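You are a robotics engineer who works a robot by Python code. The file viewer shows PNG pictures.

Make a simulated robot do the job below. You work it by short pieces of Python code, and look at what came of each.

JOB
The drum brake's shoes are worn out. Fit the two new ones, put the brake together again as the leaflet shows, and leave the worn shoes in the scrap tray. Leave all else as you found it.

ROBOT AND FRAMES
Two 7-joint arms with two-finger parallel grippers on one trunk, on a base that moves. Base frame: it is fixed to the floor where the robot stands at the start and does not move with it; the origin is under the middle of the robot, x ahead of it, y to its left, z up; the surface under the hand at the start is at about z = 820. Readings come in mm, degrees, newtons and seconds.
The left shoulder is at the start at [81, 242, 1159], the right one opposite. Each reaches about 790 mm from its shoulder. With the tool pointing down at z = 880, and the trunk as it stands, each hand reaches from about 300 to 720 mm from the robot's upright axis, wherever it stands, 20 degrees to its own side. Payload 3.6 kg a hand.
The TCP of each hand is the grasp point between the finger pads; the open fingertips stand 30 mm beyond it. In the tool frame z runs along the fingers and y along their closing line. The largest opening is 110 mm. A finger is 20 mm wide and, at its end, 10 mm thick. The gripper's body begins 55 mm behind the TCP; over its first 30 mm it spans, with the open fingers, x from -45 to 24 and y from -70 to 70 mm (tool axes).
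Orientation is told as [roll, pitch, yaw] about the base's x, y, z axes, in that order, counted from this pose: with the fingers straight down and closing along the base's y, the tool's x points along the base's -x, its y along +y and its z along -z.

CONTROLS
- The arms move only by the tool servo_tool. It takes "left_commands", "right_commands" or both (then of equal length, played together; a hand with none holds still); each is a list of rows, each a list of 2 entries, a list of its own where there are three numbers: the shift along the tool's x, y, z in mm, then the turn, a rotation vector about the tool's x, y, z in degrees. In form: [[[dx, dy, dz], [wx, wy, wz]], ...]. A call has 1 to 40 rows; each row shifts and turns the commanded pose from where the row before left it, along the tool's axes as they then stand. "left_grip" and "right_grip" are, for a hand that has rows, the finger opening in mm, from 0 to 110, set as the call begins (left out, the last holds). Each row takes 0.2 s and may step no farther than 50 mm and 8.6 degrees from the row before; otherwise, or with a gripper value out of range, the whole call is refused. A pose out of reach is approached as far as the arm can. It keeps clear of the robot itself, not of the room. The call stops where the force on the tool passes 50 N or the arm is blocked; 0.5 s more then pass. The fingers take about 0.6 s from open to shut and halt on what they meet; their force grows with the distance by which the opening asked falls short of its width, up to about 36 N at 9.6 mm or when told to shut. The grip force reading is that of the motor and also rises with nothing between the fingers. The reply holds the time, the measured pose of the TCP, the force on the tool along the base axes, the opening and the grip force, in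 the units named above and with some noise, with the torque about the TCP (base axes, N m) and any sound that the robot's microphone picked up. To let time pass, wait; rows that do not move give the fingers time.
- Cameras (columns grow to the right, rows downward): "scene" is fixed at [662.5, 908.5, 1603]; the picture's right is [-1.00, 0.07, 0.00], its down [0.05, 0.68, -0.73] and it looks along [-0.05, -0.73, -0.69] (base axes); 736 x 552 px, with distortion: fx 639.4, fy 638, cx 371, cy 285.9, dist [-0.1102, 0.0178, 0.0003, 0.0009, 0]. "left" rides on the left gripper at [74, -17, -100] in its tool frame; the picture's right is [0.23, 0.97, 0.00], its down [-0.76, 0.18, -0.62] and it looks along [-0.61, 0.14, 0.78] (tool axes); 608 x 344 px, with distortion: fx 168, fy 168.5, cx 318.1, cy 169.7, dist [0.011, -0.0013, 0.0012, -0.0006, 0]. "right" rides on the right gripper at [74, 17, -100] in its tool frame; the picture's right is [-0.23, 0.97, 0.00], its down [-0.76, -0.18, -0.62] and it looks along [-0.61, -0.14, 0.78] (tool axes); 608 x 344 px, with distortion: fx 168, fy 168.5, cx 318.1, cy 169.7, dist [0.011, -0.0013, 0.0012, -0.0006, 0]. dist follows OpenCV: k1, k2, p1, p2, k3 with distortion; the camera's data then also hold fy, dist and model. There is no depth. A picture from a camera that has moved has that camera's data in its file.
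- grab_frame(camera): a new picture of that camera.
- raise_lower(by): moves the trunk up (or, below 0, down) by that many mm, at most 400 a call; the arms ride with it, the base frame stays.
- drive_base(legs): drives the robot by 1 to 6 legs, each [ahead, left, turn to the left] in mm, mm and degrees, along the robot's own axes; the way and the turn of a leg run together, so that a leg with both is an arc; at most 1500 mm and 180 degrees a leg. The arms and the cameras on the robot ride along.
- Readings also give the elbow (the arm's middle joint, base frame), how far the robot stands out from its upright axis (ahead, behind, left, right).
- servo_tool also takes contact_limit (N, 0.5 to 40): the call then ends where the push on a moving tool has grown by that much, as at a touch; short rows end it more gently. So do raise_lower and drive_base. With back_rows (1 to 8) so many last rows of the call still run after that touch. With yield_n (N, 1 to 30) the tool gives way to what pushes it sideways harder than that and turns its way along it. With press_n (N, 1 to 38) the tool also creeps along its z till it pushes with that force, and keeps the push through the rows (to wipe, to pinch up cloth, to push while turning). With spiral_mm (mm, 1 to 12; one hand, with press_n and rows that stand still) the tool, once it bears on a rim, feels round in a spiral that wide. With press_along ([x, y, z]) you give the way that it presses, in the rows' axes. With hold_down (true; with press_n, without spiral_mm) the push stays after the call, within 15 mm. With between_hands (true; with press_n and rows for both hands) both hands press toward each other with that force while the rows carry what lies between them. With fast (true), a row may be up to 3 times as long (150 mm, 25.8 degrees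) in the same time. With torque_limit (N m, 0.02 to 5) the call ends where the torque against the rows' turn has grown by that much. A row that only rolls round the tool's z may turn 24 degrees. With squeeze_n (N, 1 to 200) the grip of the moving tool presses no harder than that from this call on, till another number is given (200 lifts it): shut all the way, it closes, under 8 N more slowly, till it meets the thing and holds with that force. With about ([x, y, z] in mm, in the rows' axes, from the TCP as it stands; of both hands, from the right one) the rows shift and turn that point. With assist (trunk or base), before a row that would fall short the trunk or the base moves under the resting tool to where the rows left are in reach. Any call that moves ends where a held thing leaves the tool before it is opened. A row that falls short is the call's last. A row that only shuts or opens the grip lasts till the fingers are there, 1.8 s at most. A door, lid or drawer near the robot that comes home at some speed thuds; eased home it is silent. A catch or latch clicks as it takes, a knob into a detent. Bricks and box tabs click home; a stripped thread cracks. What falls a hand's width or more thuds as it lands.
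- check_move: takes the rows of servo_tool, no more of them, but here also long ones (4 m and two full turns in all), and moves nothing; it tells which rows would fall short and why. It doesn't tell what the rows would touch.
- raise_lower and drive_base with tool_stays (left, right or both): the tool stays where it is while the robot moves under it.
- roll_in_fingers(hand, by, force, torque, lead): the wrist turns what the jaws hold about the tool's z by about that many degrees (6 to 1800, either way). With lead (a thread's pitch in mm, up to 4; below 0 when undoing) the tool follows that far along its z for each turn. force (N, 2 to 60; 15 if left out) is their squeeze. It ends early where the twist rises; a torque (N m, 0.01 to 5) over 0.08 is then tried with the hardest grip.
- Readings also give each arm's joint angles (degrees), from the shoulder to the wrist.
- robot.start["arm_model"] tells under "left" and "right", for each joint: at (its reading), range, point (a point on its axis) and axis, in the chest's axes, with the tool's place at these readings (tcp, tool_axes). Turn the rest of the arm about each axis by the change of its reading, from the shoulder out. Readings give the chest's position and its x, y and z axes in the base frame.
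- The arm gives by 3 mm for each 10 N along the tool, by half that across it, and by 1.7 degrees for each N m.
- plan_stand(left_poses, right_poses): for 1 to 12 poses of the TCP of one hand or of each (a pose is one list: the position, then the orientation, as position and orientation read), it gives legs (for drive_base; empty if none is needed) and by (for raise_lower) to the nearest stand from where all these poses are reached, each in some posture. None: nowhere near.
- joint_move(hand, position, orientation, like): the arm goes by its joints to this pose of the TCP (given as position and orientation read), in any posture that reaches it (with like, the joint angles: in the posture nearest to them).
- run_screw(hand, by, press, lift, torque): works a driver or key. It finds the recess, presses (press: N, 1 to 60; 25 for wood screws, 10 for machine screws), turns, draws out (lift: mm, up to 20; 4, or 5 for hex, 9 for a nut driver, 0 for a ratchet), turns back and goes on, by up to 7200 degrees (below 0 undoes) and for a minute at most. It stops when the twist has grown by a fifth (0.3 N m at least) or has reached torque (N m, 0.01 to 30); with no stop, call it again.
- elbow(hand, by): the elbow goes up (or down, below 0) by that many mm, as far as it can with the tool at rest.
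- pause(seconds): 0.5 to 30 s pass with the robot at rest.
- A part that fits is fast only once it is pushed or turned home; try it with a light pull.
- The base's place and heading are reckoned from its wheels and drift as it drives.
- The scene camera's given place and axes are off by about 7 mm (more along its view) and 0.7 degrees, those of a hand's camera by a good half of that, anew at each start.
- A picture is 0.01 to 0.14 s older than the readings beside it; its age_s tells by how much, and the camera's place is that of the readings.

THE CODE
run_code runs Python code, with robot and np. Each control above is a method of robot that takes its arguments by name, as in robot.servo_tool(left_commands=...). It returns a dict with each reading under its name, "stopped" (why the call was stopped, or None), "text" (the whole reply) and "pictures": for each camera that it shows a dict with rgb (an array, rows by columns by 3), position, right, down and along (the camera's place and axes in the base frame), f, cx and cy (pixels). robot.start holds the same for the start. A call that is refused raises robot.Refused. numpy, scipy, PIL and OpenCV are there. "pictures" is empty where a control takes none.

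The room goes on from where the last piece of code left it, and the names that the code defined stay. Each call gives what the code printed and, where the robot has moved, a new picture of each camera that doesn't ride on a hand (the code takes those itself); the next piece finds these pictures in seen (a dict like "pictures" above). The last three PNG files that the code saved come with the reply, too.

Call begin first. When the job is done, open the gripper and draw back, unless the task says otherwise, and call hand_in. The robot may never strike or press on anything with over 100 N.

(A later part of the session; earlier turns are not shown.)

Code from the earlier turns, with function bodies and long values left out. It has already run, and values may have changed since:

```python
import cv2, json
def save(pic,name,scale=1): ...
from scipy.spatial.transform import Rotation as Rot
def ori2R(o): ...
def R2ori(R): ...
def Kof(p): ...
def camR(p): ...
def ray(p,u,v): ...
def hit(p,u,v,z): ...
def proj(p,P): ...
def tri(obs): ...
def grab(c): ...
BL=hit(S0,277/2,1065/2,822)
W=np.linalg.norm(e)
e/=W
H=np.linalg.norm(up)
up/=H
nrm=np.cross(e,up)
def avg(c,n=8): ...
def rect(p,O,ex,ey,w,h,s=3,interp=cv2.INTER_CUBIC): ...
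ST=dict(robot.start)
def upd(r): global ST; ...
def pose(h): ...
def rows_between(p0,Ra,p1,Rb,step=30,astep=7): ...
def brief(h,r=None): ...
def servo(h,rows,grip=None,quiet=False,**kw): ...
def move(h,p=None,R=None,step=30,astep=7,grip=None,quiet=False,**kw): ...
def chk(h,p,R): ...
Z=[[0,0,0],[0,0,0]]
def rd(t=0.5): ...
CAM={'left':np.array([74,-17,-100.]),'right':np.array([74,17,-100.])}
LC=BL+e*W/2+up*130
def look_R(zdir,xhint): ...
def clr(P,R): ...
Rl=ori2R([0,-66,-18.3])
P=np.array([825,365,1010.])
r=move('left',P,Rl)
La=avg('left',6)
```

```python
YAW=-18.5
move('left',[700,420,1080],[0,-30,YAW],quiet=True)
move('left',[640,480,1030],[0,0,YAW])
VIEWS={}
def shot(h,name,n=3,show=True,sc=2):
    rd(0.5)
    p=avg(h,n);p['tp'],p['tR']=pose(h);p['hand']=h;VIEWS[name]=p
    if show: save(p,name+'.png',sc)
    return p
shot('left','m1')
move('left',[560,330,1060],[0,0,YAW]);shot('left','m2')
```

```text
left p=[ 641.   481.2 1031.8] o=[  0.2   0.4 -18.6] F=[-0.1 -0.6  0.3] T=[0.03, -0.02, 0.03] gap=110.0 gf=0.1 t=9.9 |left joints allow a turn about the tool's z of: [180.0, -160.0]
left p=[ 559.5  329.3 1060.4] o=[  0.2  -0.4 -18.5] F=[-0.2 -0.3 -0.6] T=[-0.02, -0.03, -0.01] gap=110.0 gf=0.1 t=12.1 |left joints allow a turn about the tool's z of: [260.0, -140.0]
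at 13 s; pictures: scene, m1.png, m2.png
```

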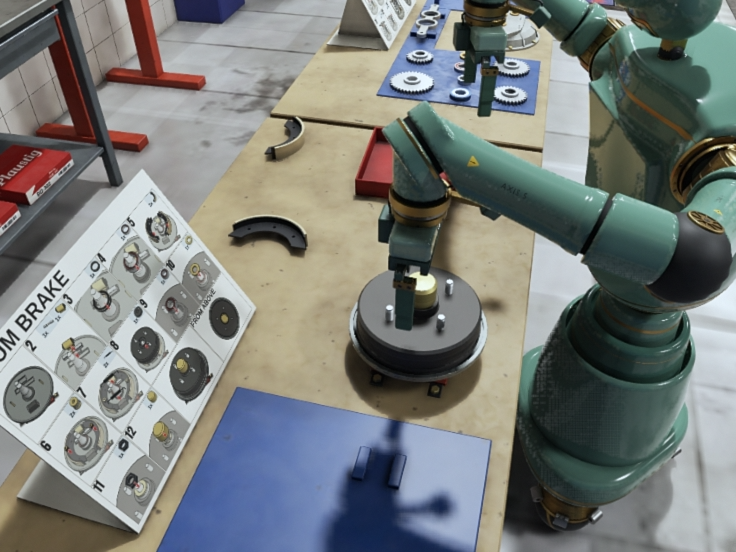

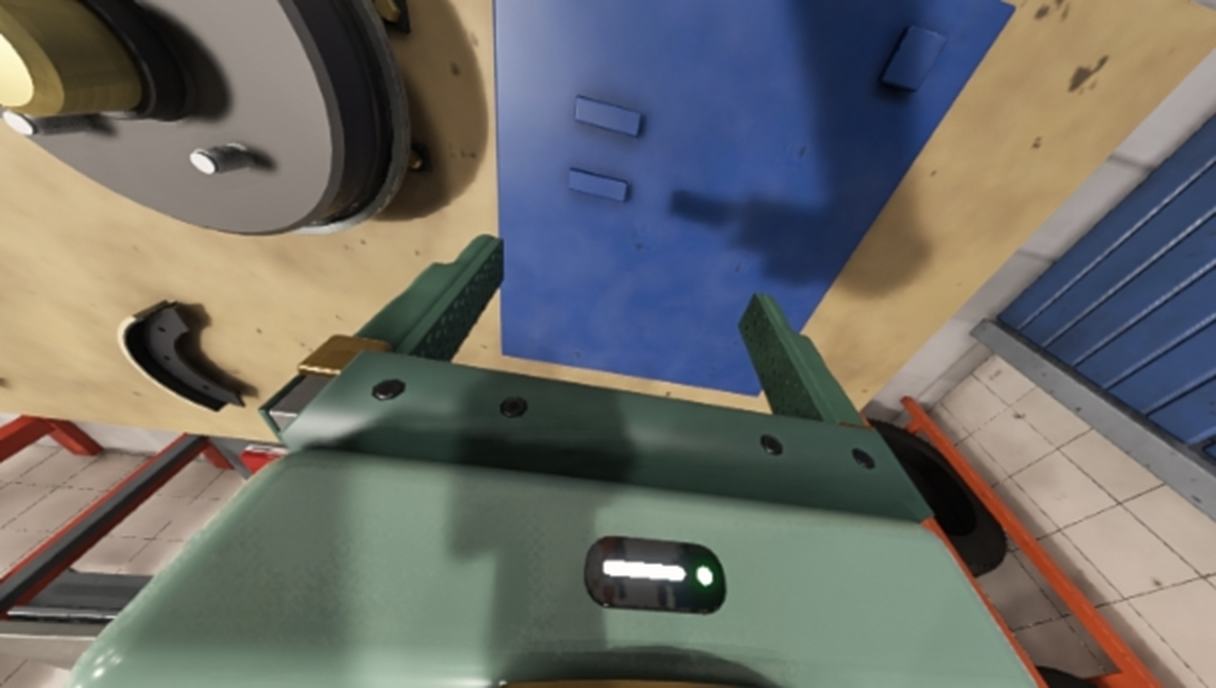

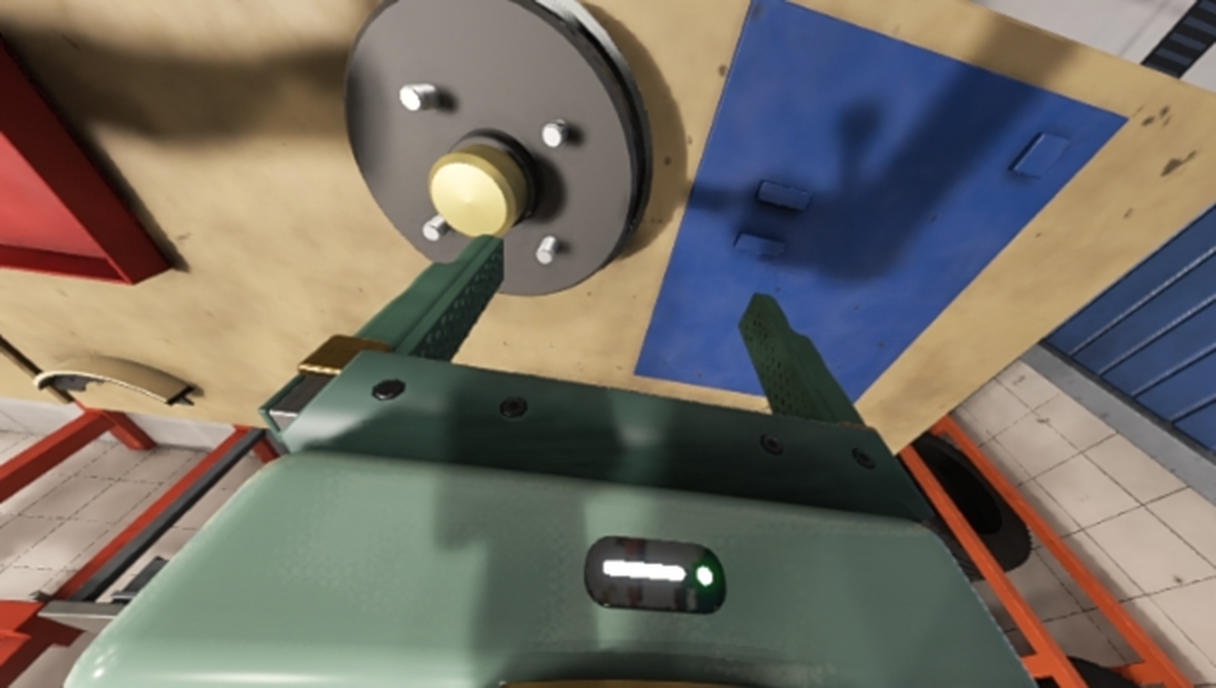

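```python
poses=[('c1',[530,250,1030],[0,0,YAW]),('c2',[540,260,1040],[0,15,YAW-45]),('c3',[520,330,1040],[0,15,YAW-90]),('c4',[540,400,960],[0,15,YAW-60]),
('c5',[560,430,930],[0,15,YAW]),('c6',[560,460,950],[0,15,YAW+50]),('c7',[550,400,1040],[0,10,YAW+90]),('c8',[540,240,1040],[0,10,YAW+70]),('c9',[500,330,1080],[0,20,YAW+20])]
for n,p,o in poses:
    p0,_=pose('left')
    if p[2]<1020 and p0[2]>1020: move('left',[p[0],p[1]+20,p0[2]],o,quiet=True)
    if p[2]>1020 and p0[2]<1020: move('left',[p0[0],p0[1],p[2]],quiet=True)
    r=move('left',p,o)
    if r['stopped']:break
    shot('left',n,show=False)
def sheet(names,fn,cols=2,crop=230,sc=1.3):
    ims=[VIEWS[n]['rgb'][:crop].copy() for n in names]
    for n,im in zip(names,ims): cv2.putText(im,n,(5,crop-8),0,0.6,(255,0,0),2)
    while len(ims)%cols: ims.append(ims[0]*0)
    save(np.vstack([np.hstack(ims[i:i+cols]) for i in range(0,len(ims),cols)]),fn,sc)
sheet([p[0] for p in poses if p[0] in VIEWS],'sheet.png')
```

```text
left p=[ 531.3  250.9 1029.3] o=[  0.3   0.2 -18.5] F=[ 0.2 -0.5  0.1] T=[0.0, -0.01, -0.03] gap=110.0 gf=0.1 t=13.6 |left joints allow a turn about the tool's z of: [280.0, -130.0]
left p=[ 539.9  258.9 1040.9] o=[  0.2  14.6 -63.3] F=[-0.2  0.6  0.5] T=[0.05, 0.02, 0.02] gap=110.0 gf=0.1 t=16.0 |left joints allow a turn about the tool's z of: [220.0, -170.0]
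left p=[ 519.   330.4 1039. ] o=[   0.2   14.9 -108.4] F=[-0.2  0.1 -0.5] T=[0.02, -0.03, 0.03] gap=110.0 gf=0.0 t=18.3 |left joints allow a turn about the tool's z of: [180.0, -210.0]
left p=[539.  398.9 962.4] o=[  0.1  14.8 -78.2] F=[ 0.   0.  -0.2] T=[-0.01, 0.0, -0.02] gap=110.0 gf=0.1 t=22.6 |left joints allow a turn about the tool's z of: [190.0, -190.0]
left p=[561.5 430.9 928.1] o=[  0.   15.3 -18.5] F=[ 0.5 -0.1  0.1] T=[0.01, 0.02, 0.03] gap=110.0 gf=0.0 t=25.4 |left joints allow a turn about the tool's z of: [240.0, -150.0]
left p=[559.7 460.6 950.9] o=[-0.2 15.1 31.7] F=[-0.4 -0.1  0.4] T=[0.0, 0.01, 0.01] gap=110.0 gf=0.0 t=27.9 |left joints allow a turn about the tool's z of: [280.0, -100.0]
left p=[ 549.6  401.7 1039.4] o=[ 0.1  9.9 71.9] F=[-0.5 -0.5  0.4] T=[-0.02, -0.02, -0.02] gap=110.0 gf=0.0 t=31.2 |left joints allow a turn about the tool's z of: [340.0, -60.0]
left p=[ 539.3  237.4 1040.6] o=[ 0.3  9.8 51.4] F=[ 0.6 -0.7  0.2] T=[0.02, -0.01, -0.01] gap=110.0 gf=0.1 t=33.3 |left joints allow a turn about the tool's z of: [340.0, -60.0]
left p=[ 527.1  272.5 1053.8] o=[ 1.  13.1 34.2] F=[ 1.3 -0.1 -0.7] T=[0.0, 0.01, 0.0] gap=110.0 gf=0.1 t=34.9 |left hand out of reach, approached as far as the arm can: row 4 (row 4: joint 5 at its end (1 is at the shoulder); short by 13.0 mm and 6.0 degrees) |left joints allow a turn about the tool's z of: [290.0, -60.0]
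at 35 s; pictures: scene, sheet.png
```

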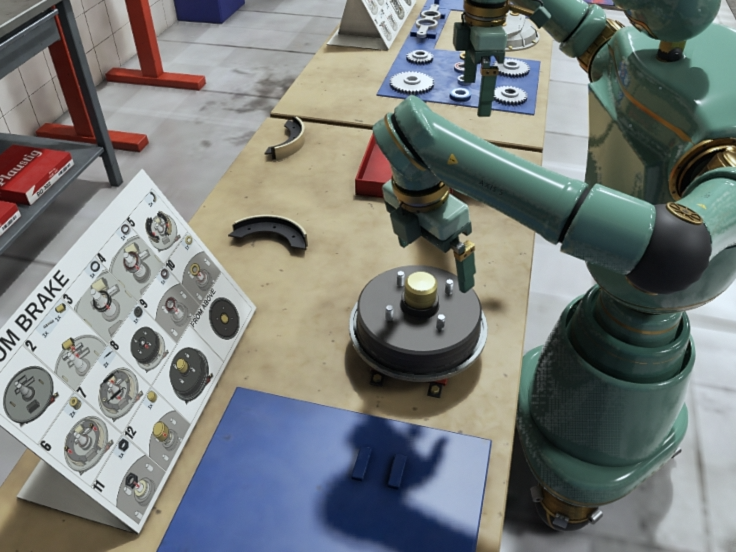

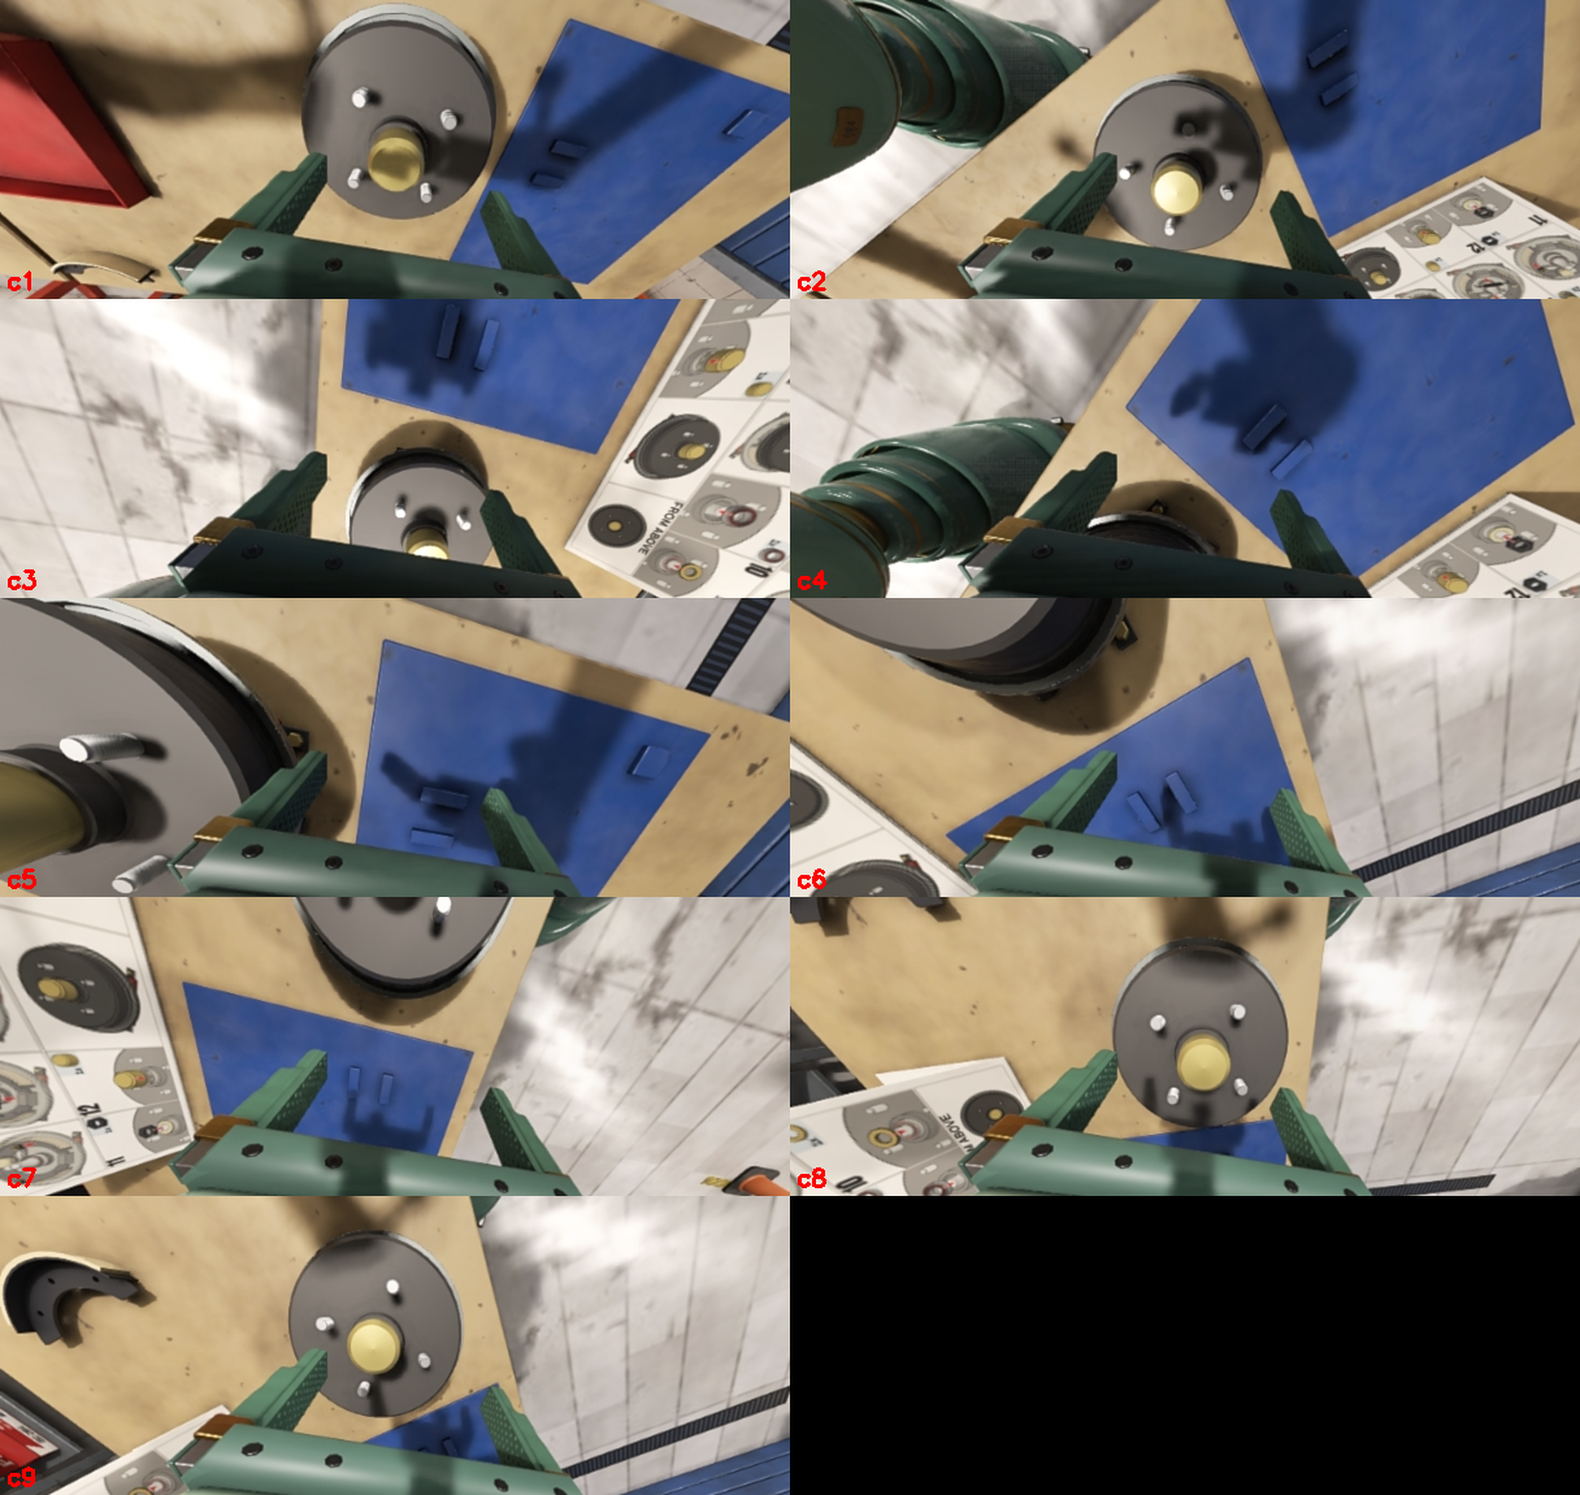

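```python
np.set_printoptions(precision=2,suppress=True)
for i in range(4):
    p=grab('left');print(p['position'],p['along']*100)
for i in range(3): rd();print(ST['left_position'],ST['left_orientation'])
def ortho(p,c,z,w,s,h=None):
    h=h or w
    # picture up = +x(base), picture left = +y
    O=np.array([c[0]+h/2,c[1]+w/2,z]);return rect(p,O,np.array([0,-1.,0]),np.array([-1.,0,0]),w,h,s)
ims=[ortho(VIEWS[n],(600,400),822,640,0.8) for n in ['m1','m2','c1','c2','c3','c4','c5','c6','c7']]
save(np.vstack([np.hstack(ims[i:i+3]) for i in range(0,9,3)]),'o.png')
```

```text
[ 496.2  229.6 1168.6] [ 25.41  36.07 -89.75]
[ 496.2  229.6 1168.6] [ 25.41  36.07 -89.75]
[ 496.2  229.6 1168.6] [ 25.41  36.07 -89.75]
[ 496.2  229.6 1168.6] [ 25.41  36.07 -89.75]
[527.1, 272.6, 1053.8] [1.0, 13.1, 34.3]
[527.1, 272.6, 1053.7] [1.0, 13.1, 34.3]
[527.1, 272.6, 1053.8] [1.0, 13.1, 34.3]
at 37 s; pictures: scene, o.png
```

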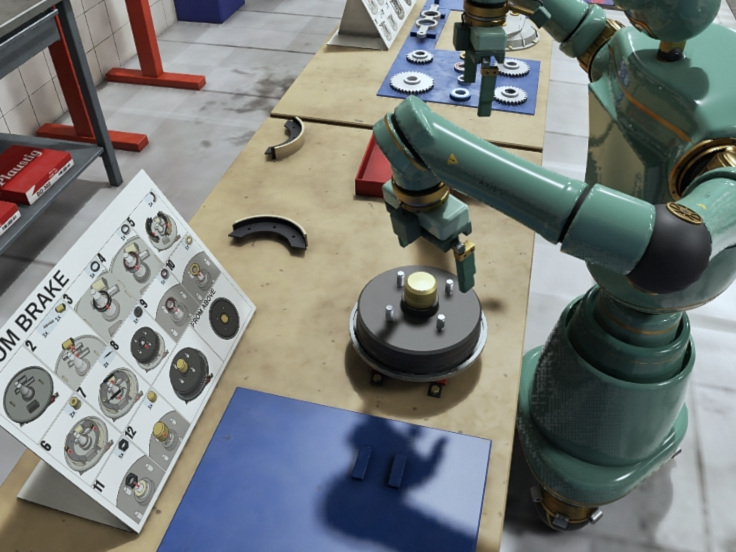

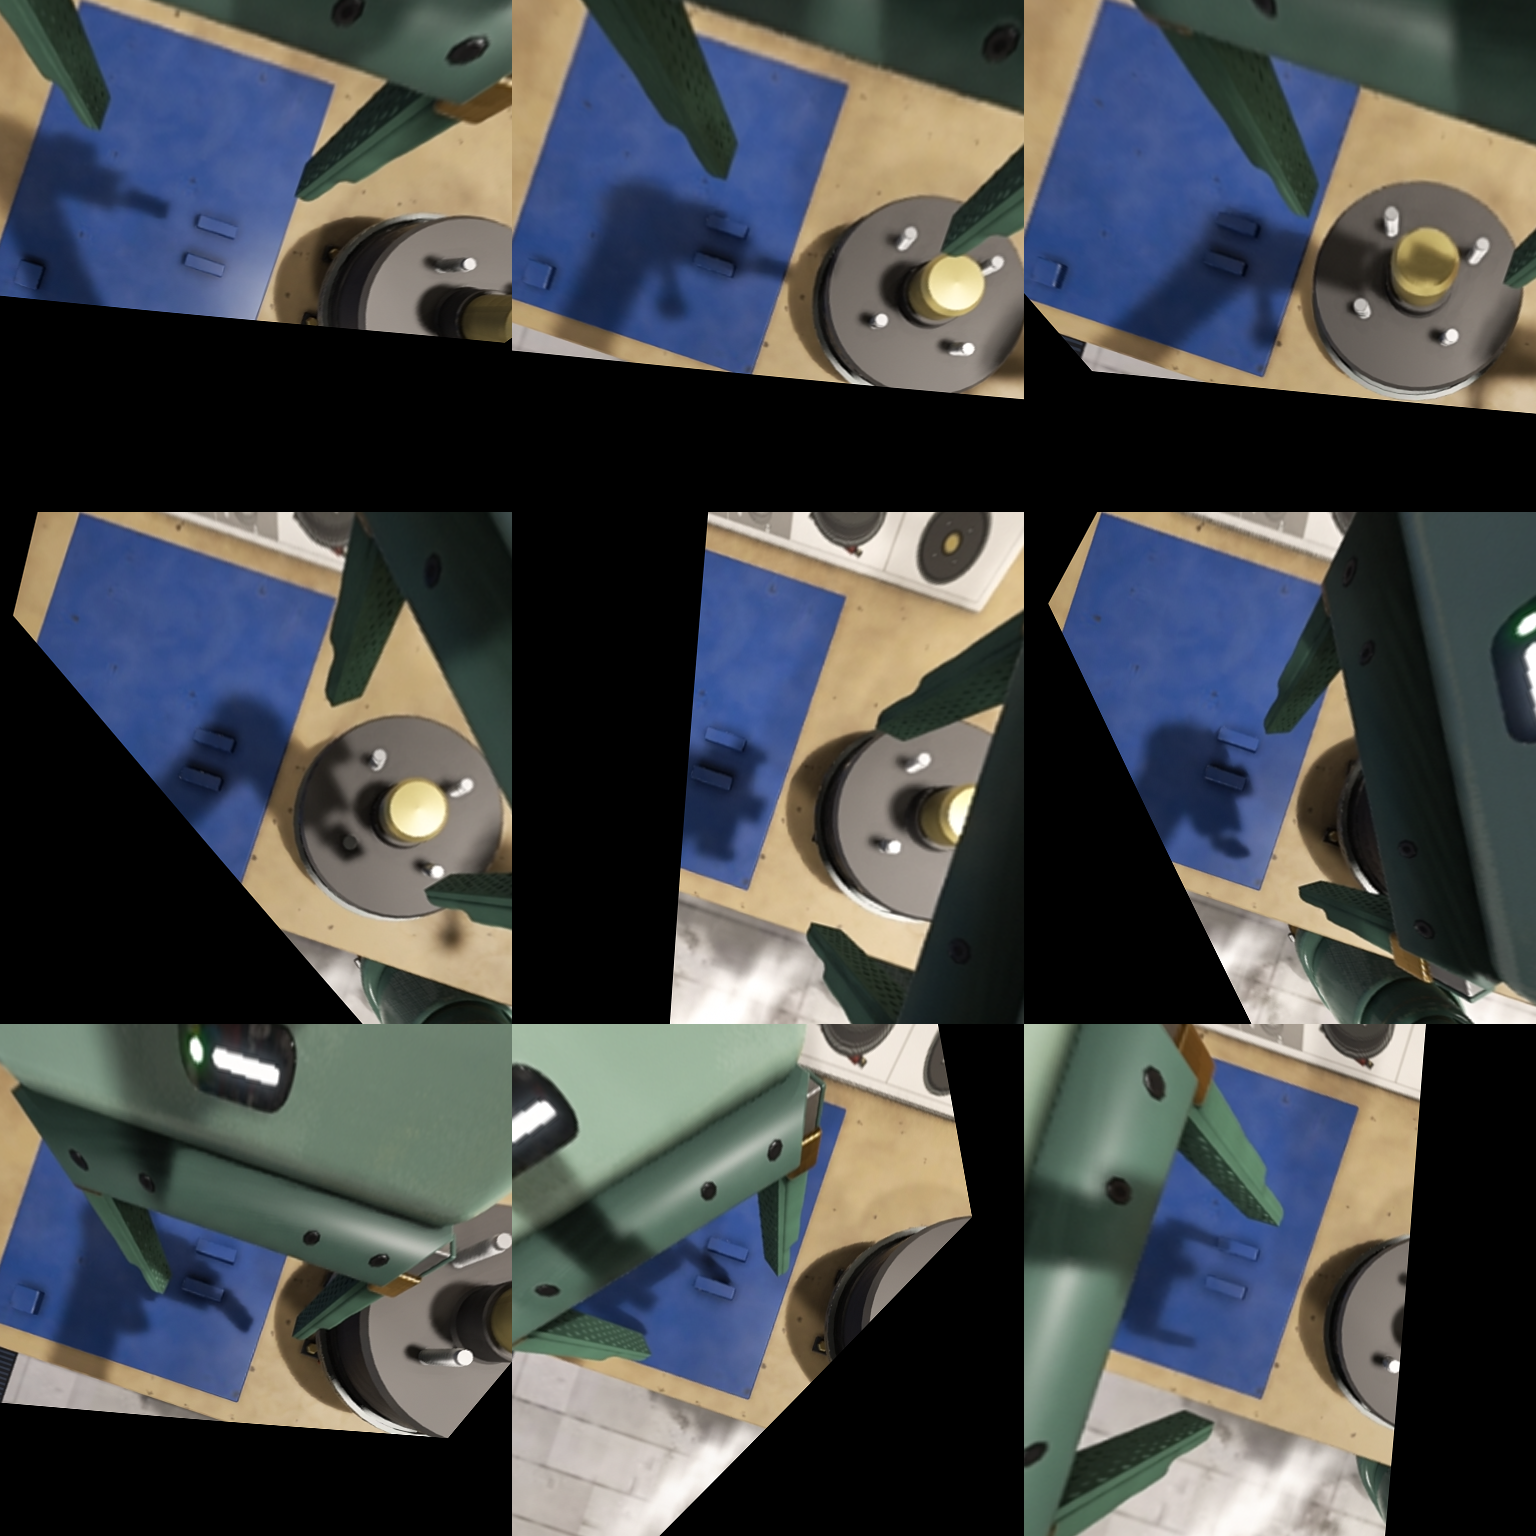

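```python
from scipy import ndimage as ndi, optimize as opt
def specks(p):
    im=p['rgb'].astype(float);g=np.log(im.mean(2)+5)
    sm=ndi.median_filter(im,size=(9,9,1))
    tan=(sm[...,0]>sm[...,2]*1.25)&(sm[...,1]>sm[...,2]*1.12)&(sm[...,0]>70)&(sm[...,0]<sm[...,1]*1.45)
    raw=(im[...,0]>im[...,2]*1.1)&(im[...,0]>35)
    ok=ndi.binary_erosion(tan&raw,iterations=4)
    d=ndi.gaussian_filter(g,2.2)-ndi.gaussian_filter(g,0.9)
    mx=(d==ndi.maximum_filter(d,7))&(d>0.022)&ok
    out=[]
    for v,u in zip(*np.nonzero(mx)):
        w=np.clip(d[v-3:v+4,u-3:u+4]-0.35*d[v,u],0,None)
        if w.shape!=(7,7):continue
        yy,xx=np.mgrid[-3:4,-3:4];out.append((u+(w*xx).sum()/w.sum(),v+(w*yy).sum()/w.sum(),d[v,u]))
    return out
def corr(p,d):
    q=dict(p);Rc=camR(p);q['position']=np.array(p['position'])+Rc@d[:3]
    Rn=Rc@Rot.from_rotvec(np.radians(d[3:6])).as_matrix();q['right'],q['down'],q['along']=Rn.T;return q
def cluster(names,d,z,tol):
    pts=[]
    for n in names:
        p=corr(VIEWS[n],d)
        for u,v,s in specks(VIEWS[n]):
            P=hit(p,u,v,z)
            if np.linalg.norm(P-p['position'])<560 and ray(p,u,v)[1][2]<-0.3: pts.append((n,u,v,P))
    used=set();cl=[]
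    PP=np.array([q[3] for q in pts])
    for i in np.argsort([-(np.linalg.norm(PP-q,axis=1)<tol).sum() for q in PP]):
        if i in used:continue
        js=[j for j in np.nonzero(np.linalg.norm(PP-PP[i],axis=1)<tol)[0] if j not in used]
        ns=[pts[j][0] for j in js]
        if len(set(ns))==len(ns)>=3: cl.append([pts[j] for j in js]);used|=set(js)
    return cl
def bundle(cl,d0,z0):
    P0=np.array([np.mean([o[3] for o in c],0)[:2] for c in cl])
    def res(x):
        d=x[:6];z=x[6];PP=x[7:].reshape(-1,2);cs={n:corr(VIEWS[n],d) for n in set(o[0] for c in cl for o in c)}
        r=[proj(cs[n],[*PP[i],z])-[u,v] for i,c in enumerate(cl) for n,u,v,_ in c]
        return np.concatenate([np.concatenate(r),d[:3]/3*0.3,d[3:]/0.4*0.3])
    s=opt.least_squares(res,np.r_[d0,z0,P0.ravel()],loss='soft_l1',f_scale=0.4)
    C=np.linalg.inv(s.jac.T@s.jac)*np.var(s.fun)
    print('d',s.x[:6],'z',s.x[6],'rms',np.sqrt(np.mean(s.fun[:-6]**2)),'sd',np.sqrt(np.diag(C))[:7],len(cl),len(s.fun)//2)
    return s.x[:6],s.x[6]
names=['m1','m2']+[f'c{i}' for i in range(1,10)]
d=np.zeros(6);z=820
for tol in (6,4,3):
    cl=cluster(names,d,z,tol);d,z=bundle(cl,d,z)
DL=d;ZT=z
```

```text
d [ 2.26  2.76 -4.82  0.02 -0.1   0.01] z 820.9312255716256 rms 0.9158491755440996 sd [0.92 1.12 2.26 0.21 0.15 0.16 2.51] 30 135
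d [ 3.42  2.72 -3.2   0.14 -0.26  0.07] z 818.6635188421076 rms 0.7351550652915841 sd [0.73 0.91 1.74 0.17 0.12 0.12 1.91] 29 131
d [ 3.79  2.74 -4.17  0.07 -0.31  0.04] z 819.5266195749566 rms 0.5822588261218259 sd [0.6  0.75 1.53 0.14 0.09 0.1  1.66] 24 112
at 37 s; pictures: none, as the robot has not moved
```

```python
DC={'left':DL,'right':np.zeros(6)}
def V(n): return corr(VIEWS[n],DC[VIEWS[n]['hand']])
def zoom(n,box,sc=6):
    p=VIEWS[n] if isinstance(n,str) else n
    x0,y0,x1,y1=box
    im=cv2.resize(p['rgb'][y0:y1,x0:x1],None,fx=sc,fy=sc,interpolation=cv2.INTER_CUBIC)
    return im
def gortho(p,c,z,w,s,grid=10):
    im=ortho(p,c,z,w,s).copy()
    for k in np.arange(np.ceil((c[0]-w/2)/grid)*grid,c[0]+w/2,grid):
        v=int(round((c[0]+w/2-k)*s));cv2.line(im,(0,v),(8,v),(255,0,0),1)
        if k%(2*grid)==0:cv2.putText(im,str(int(k)),(9,v+4),0,0.35,(255,0,0),1)
    for k in np.arange(np.ceil((c[1]-w/2)/grid)*grid,c[1]+w/2,grid):
        u=int(round((c[1]+w/2-k)*s));cv2.line(im,(u,0),(u,8),(255,0,0),1)
        if k%(2*grid)==0:cv2.putText(im,str(int(k)),(u-10,20),0,0.35,(255,0,0),1)
    m=int(w*s/2);cv2.drawMarker(im,(m,m),(255,0,0),cv2.MARKER_CROSS,10,1)
    return im
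def tile(ims,cols):
    ims=list(ims)
    while len(ims)%cols: ims.append(ims[0]*0)
    return np.vstack([np.hstack(ims[i:i+cols]) for i in range(0,len(ims),cols)])
save(tile([gortho(V(n),(535,240),965,130,4) for n in ['m1','m2','c1','c2','c8','c9']],3),'o.png')
```

```text
at 37 s; pictures: o.png
```

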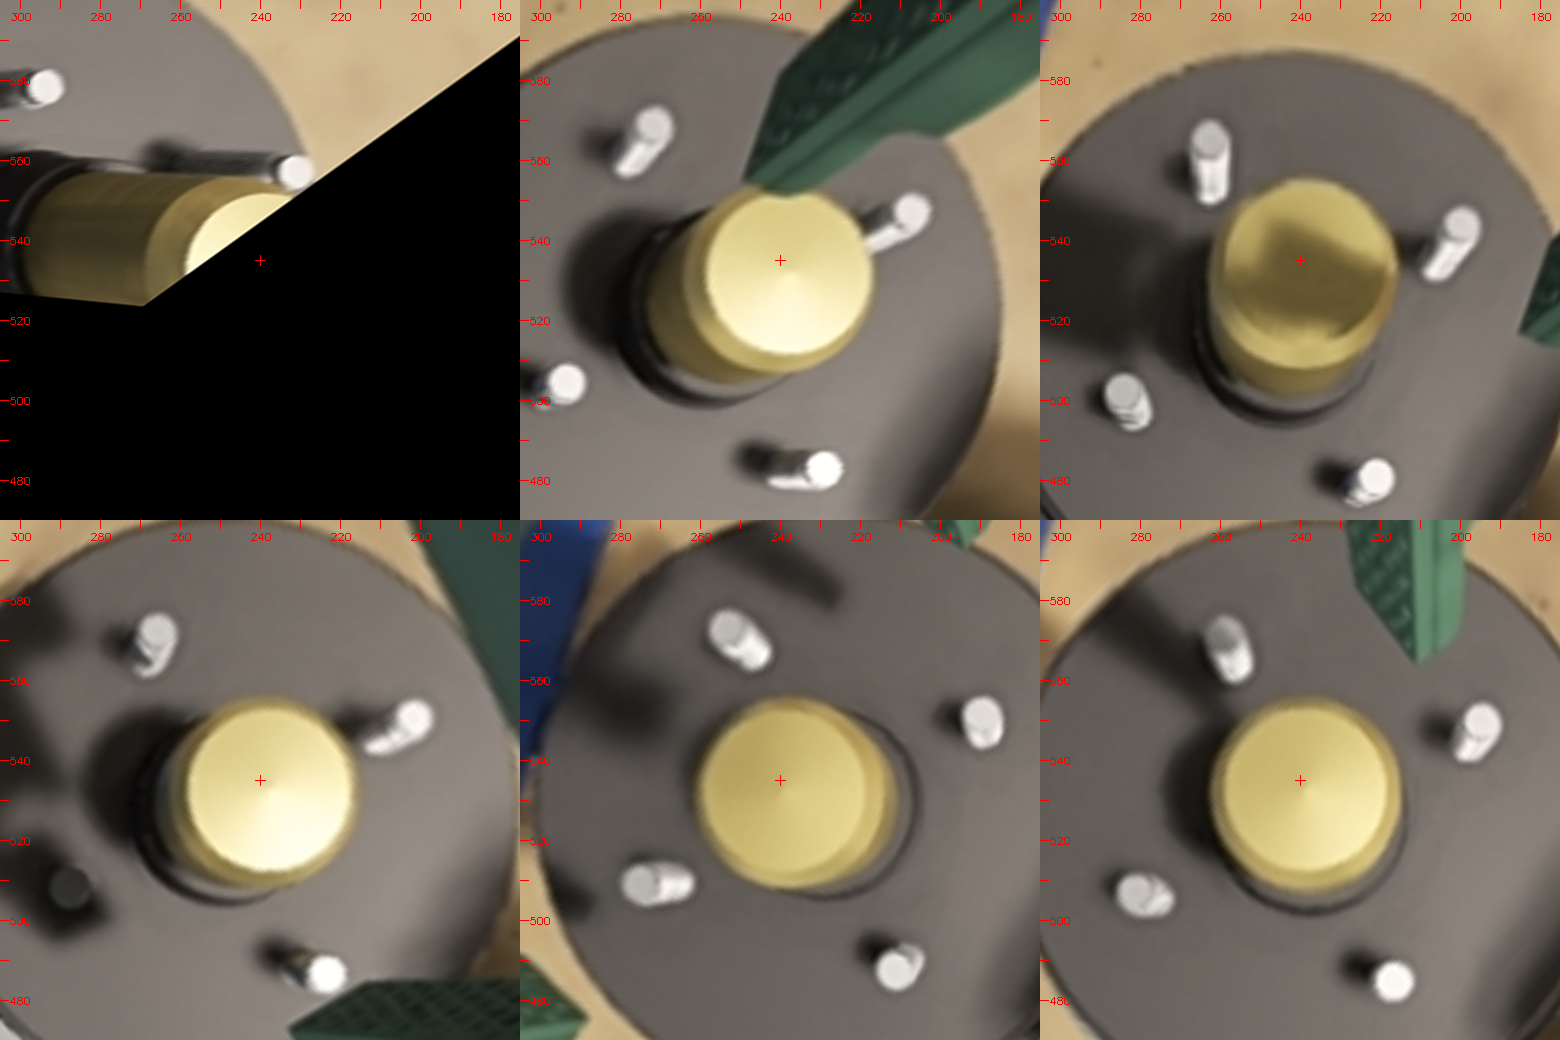

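```python
def opix(n,c,z,w,s,u,v):
    P=np.array([c[0]+w/2-v/s,c[1]+w/2-u/s,z]);return (n,*proj(V(n),P))
picks={'A':dict(m1=(46,87),m2=(135,125),c1=(170,139),c2=(158,113),c8=(207,108),c9=(184,113)),
'B':dict(m1=(295,173),m2=(392,212),c1=(422,225),c2=(415,197),c8=(462,195),c9=(442,200)),
'C':dict(m2=(47,383),c1=(83,393),c2=(70,366),c8=(120,365),c9=(96,371)),
'D':dict(m2=(305,469),c1=(336,478),c2=(327,454),c8=(376,452),c9=(354,461)),
'cap':dict(m2=(268,272),c2=(270,268),c8=(261,271),c9=(263,268))}
FE={k:[opix(n,(535,240),965,130,4,*uv) for n,uv in v.items()] for k,v in picks.items()}
for k,o in FE.items(): print(k,tri([(V(n),u,v) for n,u,v in o]))
def bundle2(cl,FE,d0,z0):
    P0=np.array([np.mean([o[3] for o in c],0)[:2] for c in cl]);ks=list(FE)
    Q0=np.array([tri([(V(n),u,v) for n,u,v in FE[k]])[0] for k in ks])
    nm=sorted(set(o[0] for c in cl for o in c)|set(o[0] for k in ks for o in FE[k]))
    def res(x):
        d=x[:6];z=x[6];PP=x[7:7+P0.size].reshape(-1,2);Q=x[7+P0.size:].reshape(-1,3);cs={n:corr(VIEWS[n],d) for n in nm}
        r=[proj(cs[n],[*PP[i],z])-[u,v] for i,c in enumerate(cl) for n,u,v,_ in c]
        r+=[1.5*(proj(cs[n],Q[i])-[u,v]) for i,k in enumerate(ks) for n,u,v in FE[k]]
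        return np.concatenate([np.concatenate(r),d[:3]/3*0.3,d[3:]/0.4*0.3])
    s=opt.least_squares(res,np.r_[d0,z0,P0.ravel(),Q0.ravel()],loss='soft_l1',f_scale=0.4)
    C=np.linalg.inv(s.jac.T@s.jac)*np.var(s.fun)
    print('d',s.x[:6],'z',s.x[6],'rms',np.sqrt(np.mean(s.fun[:-6]**2)),'sd',np.sqrt(np.diag(C))[:7])
    print(dict(zip(ks,s.x[7+P0.size:].reshape(-1,3))))
    rr=s.fun[:-6].reshape(-1,2);lab=[o[0] for c in cl for o in c]+[o[0] for k in ks for o in FE[k]]
    for n in nm: 
        m=np.array([l==n for l in lab]);print(n,m.sum(),np.median(rr[m],0),rr[m].std(0))
    return s.x[:6],s.x[6]
d,z=bundle2(cl,FE,DL,ZT)
```

```text
A (array([580.75, 262.33, 938.89]), [0.8, 0.5, 0.7, 0.4, 0.1, 0.5])
B (array([556.25, 189.81, 938.82]), [1.3, 0.7, 0.7, 0.5, 0.2, 0.6])
C (array([508.23, 287.1 , 939.19]), [1.2, 0.6, 0.5, 0.3, 0.5])
D (array([483.54, 214.53, 939.62]), [0.9, 0.8, 0.3, 0.3, 0.1])
cap (array([532.13, 238.92, 967.66]), [0.8, 0.7, 0.1, 0.4])
d [ 3.39  1.85 -2.57  0.07 -0.21 -0.07] z 817.6467884843195 rms 0.5801492623081269 sd [0.41 0.63 1.02 0.11 0.08 0.08 1.18]
{'A': array([581.06, 262.43, 936.69]), 'B': array([556.65, 189.79, 936.48]), 'C': array([508.32, 286.86, 938.29]), 'D': array([483.74, 214.44, 938.42]), 'cap': array([532.19, 238.91, 965.99])}
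c1 11 [-0.17 -0.28] [0.39 0.97]
c2 14 [ 0.37 -0.03] [0.42 0.41]
c3 13 [-0.3   0.18] [0.44 0.38]
c4 5 [-0.6  -0.39] [0.36 0.26]
c5 11 [0.17 0.68] [0.71 0.68]
c6 14 [-0.27 -0.22] [0.23 0.66]
c7 11 [0.28 0.23] [0.73 0.34]
c8 11 [-0.05 -0.13] [0.17 0.32]
c9 13 [ 0.19 -0.2 ] [0.31 0.23]
m1 12 [ 0.26 -0.18] [0.52 0.46]
m2 20 [0.1 0.2] [0.3  0.71]
at 37 s; pictures: none, as the robot has not moved
```

```python
DL=(DL+d)/2;DC['left']=DL
YAW=-18.6
U=np.array([np.cos(np.radians(YAW)),np.sin(np.radians(YAW)),0]);Wv=np.array([-U[1],U[0],0]);UZ=np.array([0,0,1.])
AX=np.array([532.3,238.6,0])
def B(u,w,z): return AX+u*U+w*Wv+z*UZ
def toB(P): P=np.array(P,float);return np.array([(P-AX)@U,(P-AX)@Wv,P[2]])
move('left',[560,330,1040],[0,0,YAW])
move('left',B(-40,330,1000),[0,0,YAW],grip=0)
move('left',B(-40,330,875),[0,0,YAW])
r=move('left',B(-40,330,845),[0,0,YAW],step=1.5,contact_limit=3);print(r['text'])
rd();brief('left')
```

```text
left p=[ 560.4  330.5 1039.8] o=[ -0.1  -0.4 -18.6] F=[-0.2  0.5 -0.6] T=[-0.01, 0.01, 0.02] gap=110.0 gf=0.1 t=39.1 |left joints allow a turn about the tool's z of: [260.0, -140.0]
left p=[ 598.4  563.9 1000.5] o=[ -0.1   0.1 -19. ] F=[ 0.4  0.4 -0.2] T=[-0.02, 0.05, -0.03] gap=0.0 gf=26.9 t=41.3 |left joints allow a turn about the tool's z of: [180.0, -160.0]
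left p=[601.  565.  874.1] o=[  0.1   0.3 -18.3] F=[ 0.4 -0.3  0.4] T=[0.03, 0.0, -0.04] gap=0.0 gf=26.7 t=42.7 |left joints allow a turn about the tool's z of: [170.0, -170.0]
left p=[600.8 563.  854.9] o=[  0.3  -0.2 -18.3] F=[-0.6  0.1  1.4] T=[-0.01, 0.04, 0.03] gap=0.0 gf=26.8 t=46.3 STOP:stopped in row 16 (left hand): the force on the tool changed by as much as was asked; the commanded pose now lies on the row's line, as far along as the tool got |left joints allow a turn about the tool's z of: [170.0, -170.0] |stopped in row 16 (left hand): the force on the tool changed by as much as was asked; the commanded pose now lies on the row's line, as far along as the tool got
t: 46.3
left_position: [600.8, 563.0, 854.9]
left_orientation: [0.3, -0.2, -18.3]
left_ft_force: [-0.6, 0.1, 1.4]
left_torque: [-0.01, 0.04, 0.03]
left_finger_gap: 0.0
left_grasp_force: 26.8
left_joint angles: [89.5, 46.3, -65.3, 30.7, 107.1, -108.0, -1.3]
left_elbow: [334.1, 449.0, 1056.9]
right_position: [408.8, -48.6, 1135.7]
right_orientation: [0.0, 0.1, 0.0]
right_ft_force: [-0.3, -0.5, 0.5]
right_torque: [-0.04, -0.01, 0.03]
right_finger_gap: 110.0
right_grasp_force: 0.1
right_joint angles: [134.7, 21.0, -84.3, 101.3, -100.7, 124.1, -138.7]
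right_elbow: [357.1, -327.7, 1260.3]
left joints allow a turn about the tool's z of: [170.0, -170.0]
trunk travel left (down, up): [-219.0, 544.0]
robot x, y, heading: [-0.5, 0.9, -0.0]
stands out: [649.0, 270.0, 623.0, 384.0]
chest position: [83.0, 0.1, 1106.4]
chest axes: [[0.9733, 0.0001, -0.2296], [-0.0001, 1.0, 0.0], [0.2296, 0.0, 0.9733]]
stopped in row 16 (left hand): the force on the tool changed by as much as was asked; the commanded pose now lies on the row's line, as far along as the tool got
left p=[600.8 563.  854.9] o=[  0.3  -0.2 -18.3] F=[-1.7 -0.2  1.8] T=[0.02, 0.07, 0.0] gap=0.0 gf=27.2 t=46.8
at 47 s; pictures: scene
```

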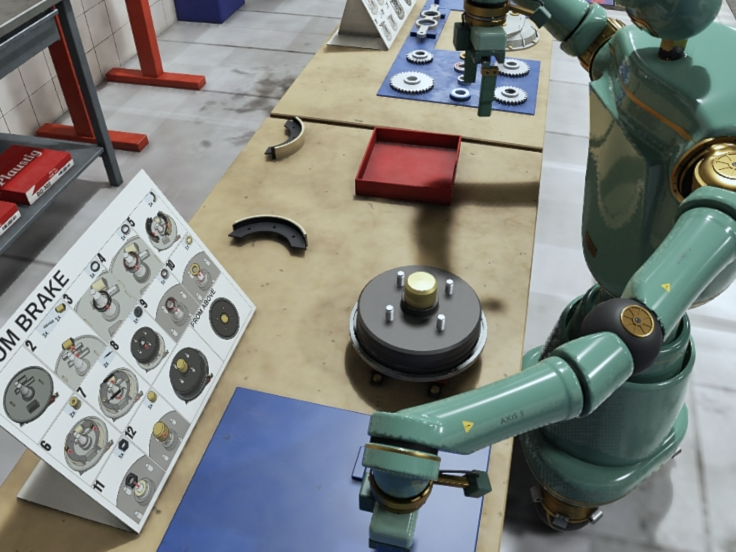

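```python
def brief(h,r=None):
    s=f"{h} p={np.array(ST[h+'_position'])} B={toB(ST[h+'_position'])[:2].round(1)} o={np.array(ST[h+'_orientation'])} F={np.array(ST[h+'_ft_force'])} T={ST[h+'_torque']} gap={ST[h+'_finger_gap']} gf={ST[h+'_grasp_force']} t={ST['t']}"
    if r is not None:
        if r.get('stopped'): s+=' STOP:'+str(r['stopped'])[:110]
        for k in r:
            if k not in robot.start and k not in('pictures',) and 'joints allow' not in k and not k.startswith('stopped'): s+=f' |{k}: {r[k]}'
    print(s)
def fine(h,p,R,tol=0.3,atol=0.25,n=5,quiet=False):
    p=np.array(p,float);R=np.array(R,float)
    if R.shape==(3,):R=ori2R(R)
    r=None
    for i in range(n):
        p0,Ra=pose(h);ea=np.degrees(np.linalg.norm(Rot.from_matrix(Ra.T@R).as_rotvec()))
        if np.linalg.norm(p-p0)<tol and ea<atol:break
        rows=rows_between(p0,Ra,p,R)
        if i>0 or np.linalg.norm(p-p0)<4: rows=[[list(np.array(a)*0.8),list(np.array(b)*0.8)] for a,b in rows]
        r=servo(h,rows+[Z],quiet=True)
        if r['stopped'] or any('out of reach' in k for k in r):break
    if not quiet: brief(h,r)
    return r
DOWN=ori2R([0,0,YAW])
move('left',B(-40,330,1030),DOWN,quiet=True)
move('left',B(0,0,1030),DOWN)
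fine('left',B(0,0,1010),DOWN)
r=move('left',B(0,0,985),DOWN,step=1,contact_limit=3)
rd();brief('left')
move('left',B(0,0,1020),DOWN)
```

```text
left p=[ 535.6  237.8 1033.1] B=[3.4 0.3] o=[  0.   -0.1 -18.8] F=[0.3 0.4 0.4] T=[0.0, -0.02, -0.01] gap=0.0 gf=26.2 t=51.7
left p=[ 533.1  239.1 1009.5] B=[0.6 0.7] o=[ -0.1   0.  -18.8] F=[0.7 0.  0.9] T=[-0.02, 0.01, -0.01] gap=0.0 gf=26.9 t=54.8
left p=[531.4 238.2 995.8] B=[-0.7 -0.7] o=[  0.3   0.3 -18.4] F=[-0.7 -0.6  1. ] T=[-0.03, 0.03, 0.01] gap=0.0 gf=27.1 t=58.5 STOP:stopped in row 16 (left hand): the force on the tool changed by as much as was asked; the commanded pose now l
left p=[531.2 238.2 995.8] B=[-0.9 -0.7] o=[  0.3   0.2 -18.4] F=[ 1.3 -0.5  1.4] T=[-0.04, 0.0, -0.02] gap=0.0 gf=27.0 t=59.0
left p=[ 531.3  238.9 1021.6] B=[-1. -0.] o=[  0.    0.  -18.3] F=[ 0.8  0.4 -0.1] T=[-0.05, -0.02, -0.01] gap=0.0 gf=26.8 t=59.7
at 60 s; pictures: scene
```

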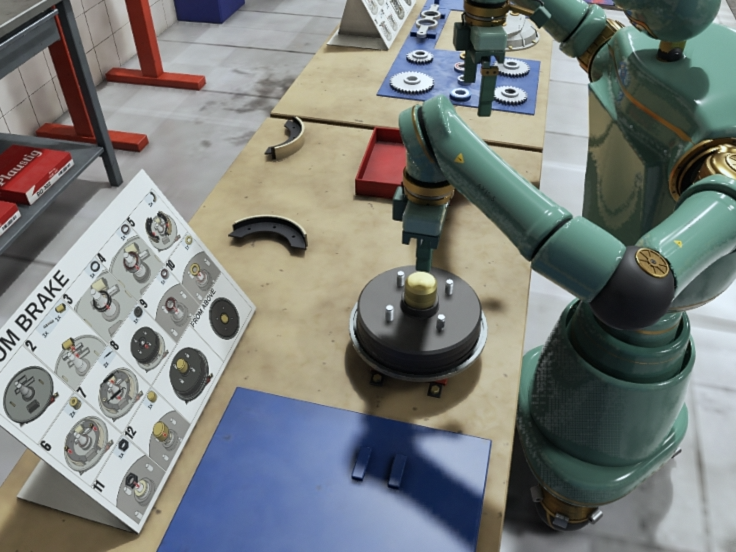

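```python
def pr(tag): print(tag,toB(ST['left_position']),ST['left_orientation'],ST['left_joint angles'],ST['chest position'])
for i in range(3): servo('left',[Z,Z],quiet=True);pr('zero')
for dx in [0.5,0.5,0.5,0.5,-0.5,-0.5,-0.5,-0.5]:
    servo('left',[[[-dx,0,0],[0,0,0]],Z],quiet=True);pr(f'u{dx}')
for dx in [0.5,0.5,0.5,-0.5,-0.5,-0.5]:
    servo('left',[[[0,dx,0],[0,0,0]],Z],quiet=True);pr(f'w{dx}')
for i in range(2): rd(1);pr('pause')
```

```text
zero [  -1.01    0.19 1021.5 ] [-0.1, 0.0, -18.3] [110.0, 45.1, -78.7, 96.6, 145.8, -133.1, 83.6] [84.5, 0.3, 1104.1]
zero [  -1.11    0.15 1021.3 ] [-0.1, 0.0, -18.3] [110.0, 45.1, -78.7, 96.6, 145.8, -133.1, 83.6] [84.5, 0.3, 1104.1]
zero [  -1.08    0.06 1021.3 ] [-0.1, 0.0, -18.3] [110.0, 45.1, -78.7, 96.6, 145.8, -133.1, 83.6] [84.5, 0.3, 1104.1]
u0.5 [   1.14   -1.2  1021.6 ] [-0.1, 0.0, -18.3] [109.9, 45.0, -78.6, 96.4, 145.7, -133.0, 83.6] [84.5, 0.3, 1104.1]
u0.5 [   1.14   -0.88 1020.5 ] [-0.1, 0.0, -18.3] [109.9, 44.9, -78.7, 96.2, 145.7, -133.1, 83.5] [84.5, 0.3, 1104.1]
u0.5 [   2.47    0.51 1021.2 ] [-0.1, 0.0, -18.3] [109.8, 44.8, -78.6, 96.1, 145.6, -133.0, 83.3] [84.5, 0.3, 1104.1]
u0.5 [   2.31    0.67 1021.4 ] [-0.1, 0.0, -18.3] [109.9, 44.7, -78.6, 95.9, 145.6, -133.1, 83.3] [84.5, 0.3, 1104.1]
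u-0.5 [   2.34    0.58 1021.5 ] [-0.1, 0.0, -18.3] [109.9, 44.7, -78.6, 95.9, 145.6, -133.1, 83.3] [84.5, 0.3, 1104.1]
u-0.5 [   2.31    0.67 1021.5 ] [-0.1, 0.0, -18.3] [109.9, 44.7, -78.6, 95.9, 145.6, -133.1, 83.3] [84.5, 0.3, 1104.1]
u-0.5 [   0.69    1.08 1022.1 ] [-0.1, 0.0, -18.3] [110.0, 45.0, -78.7, 96.3, 145.7, -133.0, 83.4] [84.4, 0.3, 1104.1]
u-0.5 [   0.88    1.14 1022.1 ] [-0.1, 0.0, -18.3] [110.0, 45.0, -78.7, 96.2, 145.7, -133.0, 83.4] [84.5, 0.3, 1104.1]
w0.5 [   0.22   -0.35 1020.2 ] [-0.1, 0.0, -18.3] [110.0, 45.1, -78.7, 96.5, 145.7, -133.0, 83.5] [84.5, 0.3, 1104.1]
w0.5 [   0.32   -0.32 1020.3 ] [-0.1, 0.0, -18.3] [110.0, 45.1, -78.7, 96.5, 145.7, -133.0, 83.5] [84.5, 0.3, 1104.1]
w0.5 [   0.15    1.11 1021.3 ] [-0.1, 0.0, -18.3] [109.9, 45.2, -78.7, 96.4, 145.7, -133.0, 83.2] [84.4, 0.3, 1104.1]
w-0.5 [   0.25    0.82 1019.8 ] [-0.1, 0.0, -18.3] [110.0, 45.2, -78.7, 96.5, 145.7, -133.0, 83.4] [84.5, 0.3, 1104.1]
w-0.5 [   0.28    0.73 1019.8 ] [-0.1, 0.0, -18.3] [110.0, 45.2, -78.7, 96.5, 145.7, -133.0, 83.4] [84.5, 0.3, 1104.1]
w-0.5 [  -0.57   -0.82 1020.8 ] [-0.1, 0.0, -18.3] [110.0, 45.1, -78.7, 96.6, 145.7, -132.8, 83.5] [84.5, 0.3, 1104.1]
pause [  -0.6    -0.73 1020.9 ] [-0.1, 0.0, -18.3] [110.0, 45.1, -78.7, 96.6, 145.7, -132.9, 83.5] [84.5, 0.3, 1104.1]
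pause [  -0.6    -0.73 1020.9 ] [-0.1, 0.0, -18.3] [110.0, 45.1, -78.7, 96.6, 145.7, -132.9, 83.5] [84.5, 0.3, 1104.1]
at 71 s; pictures: scene
```

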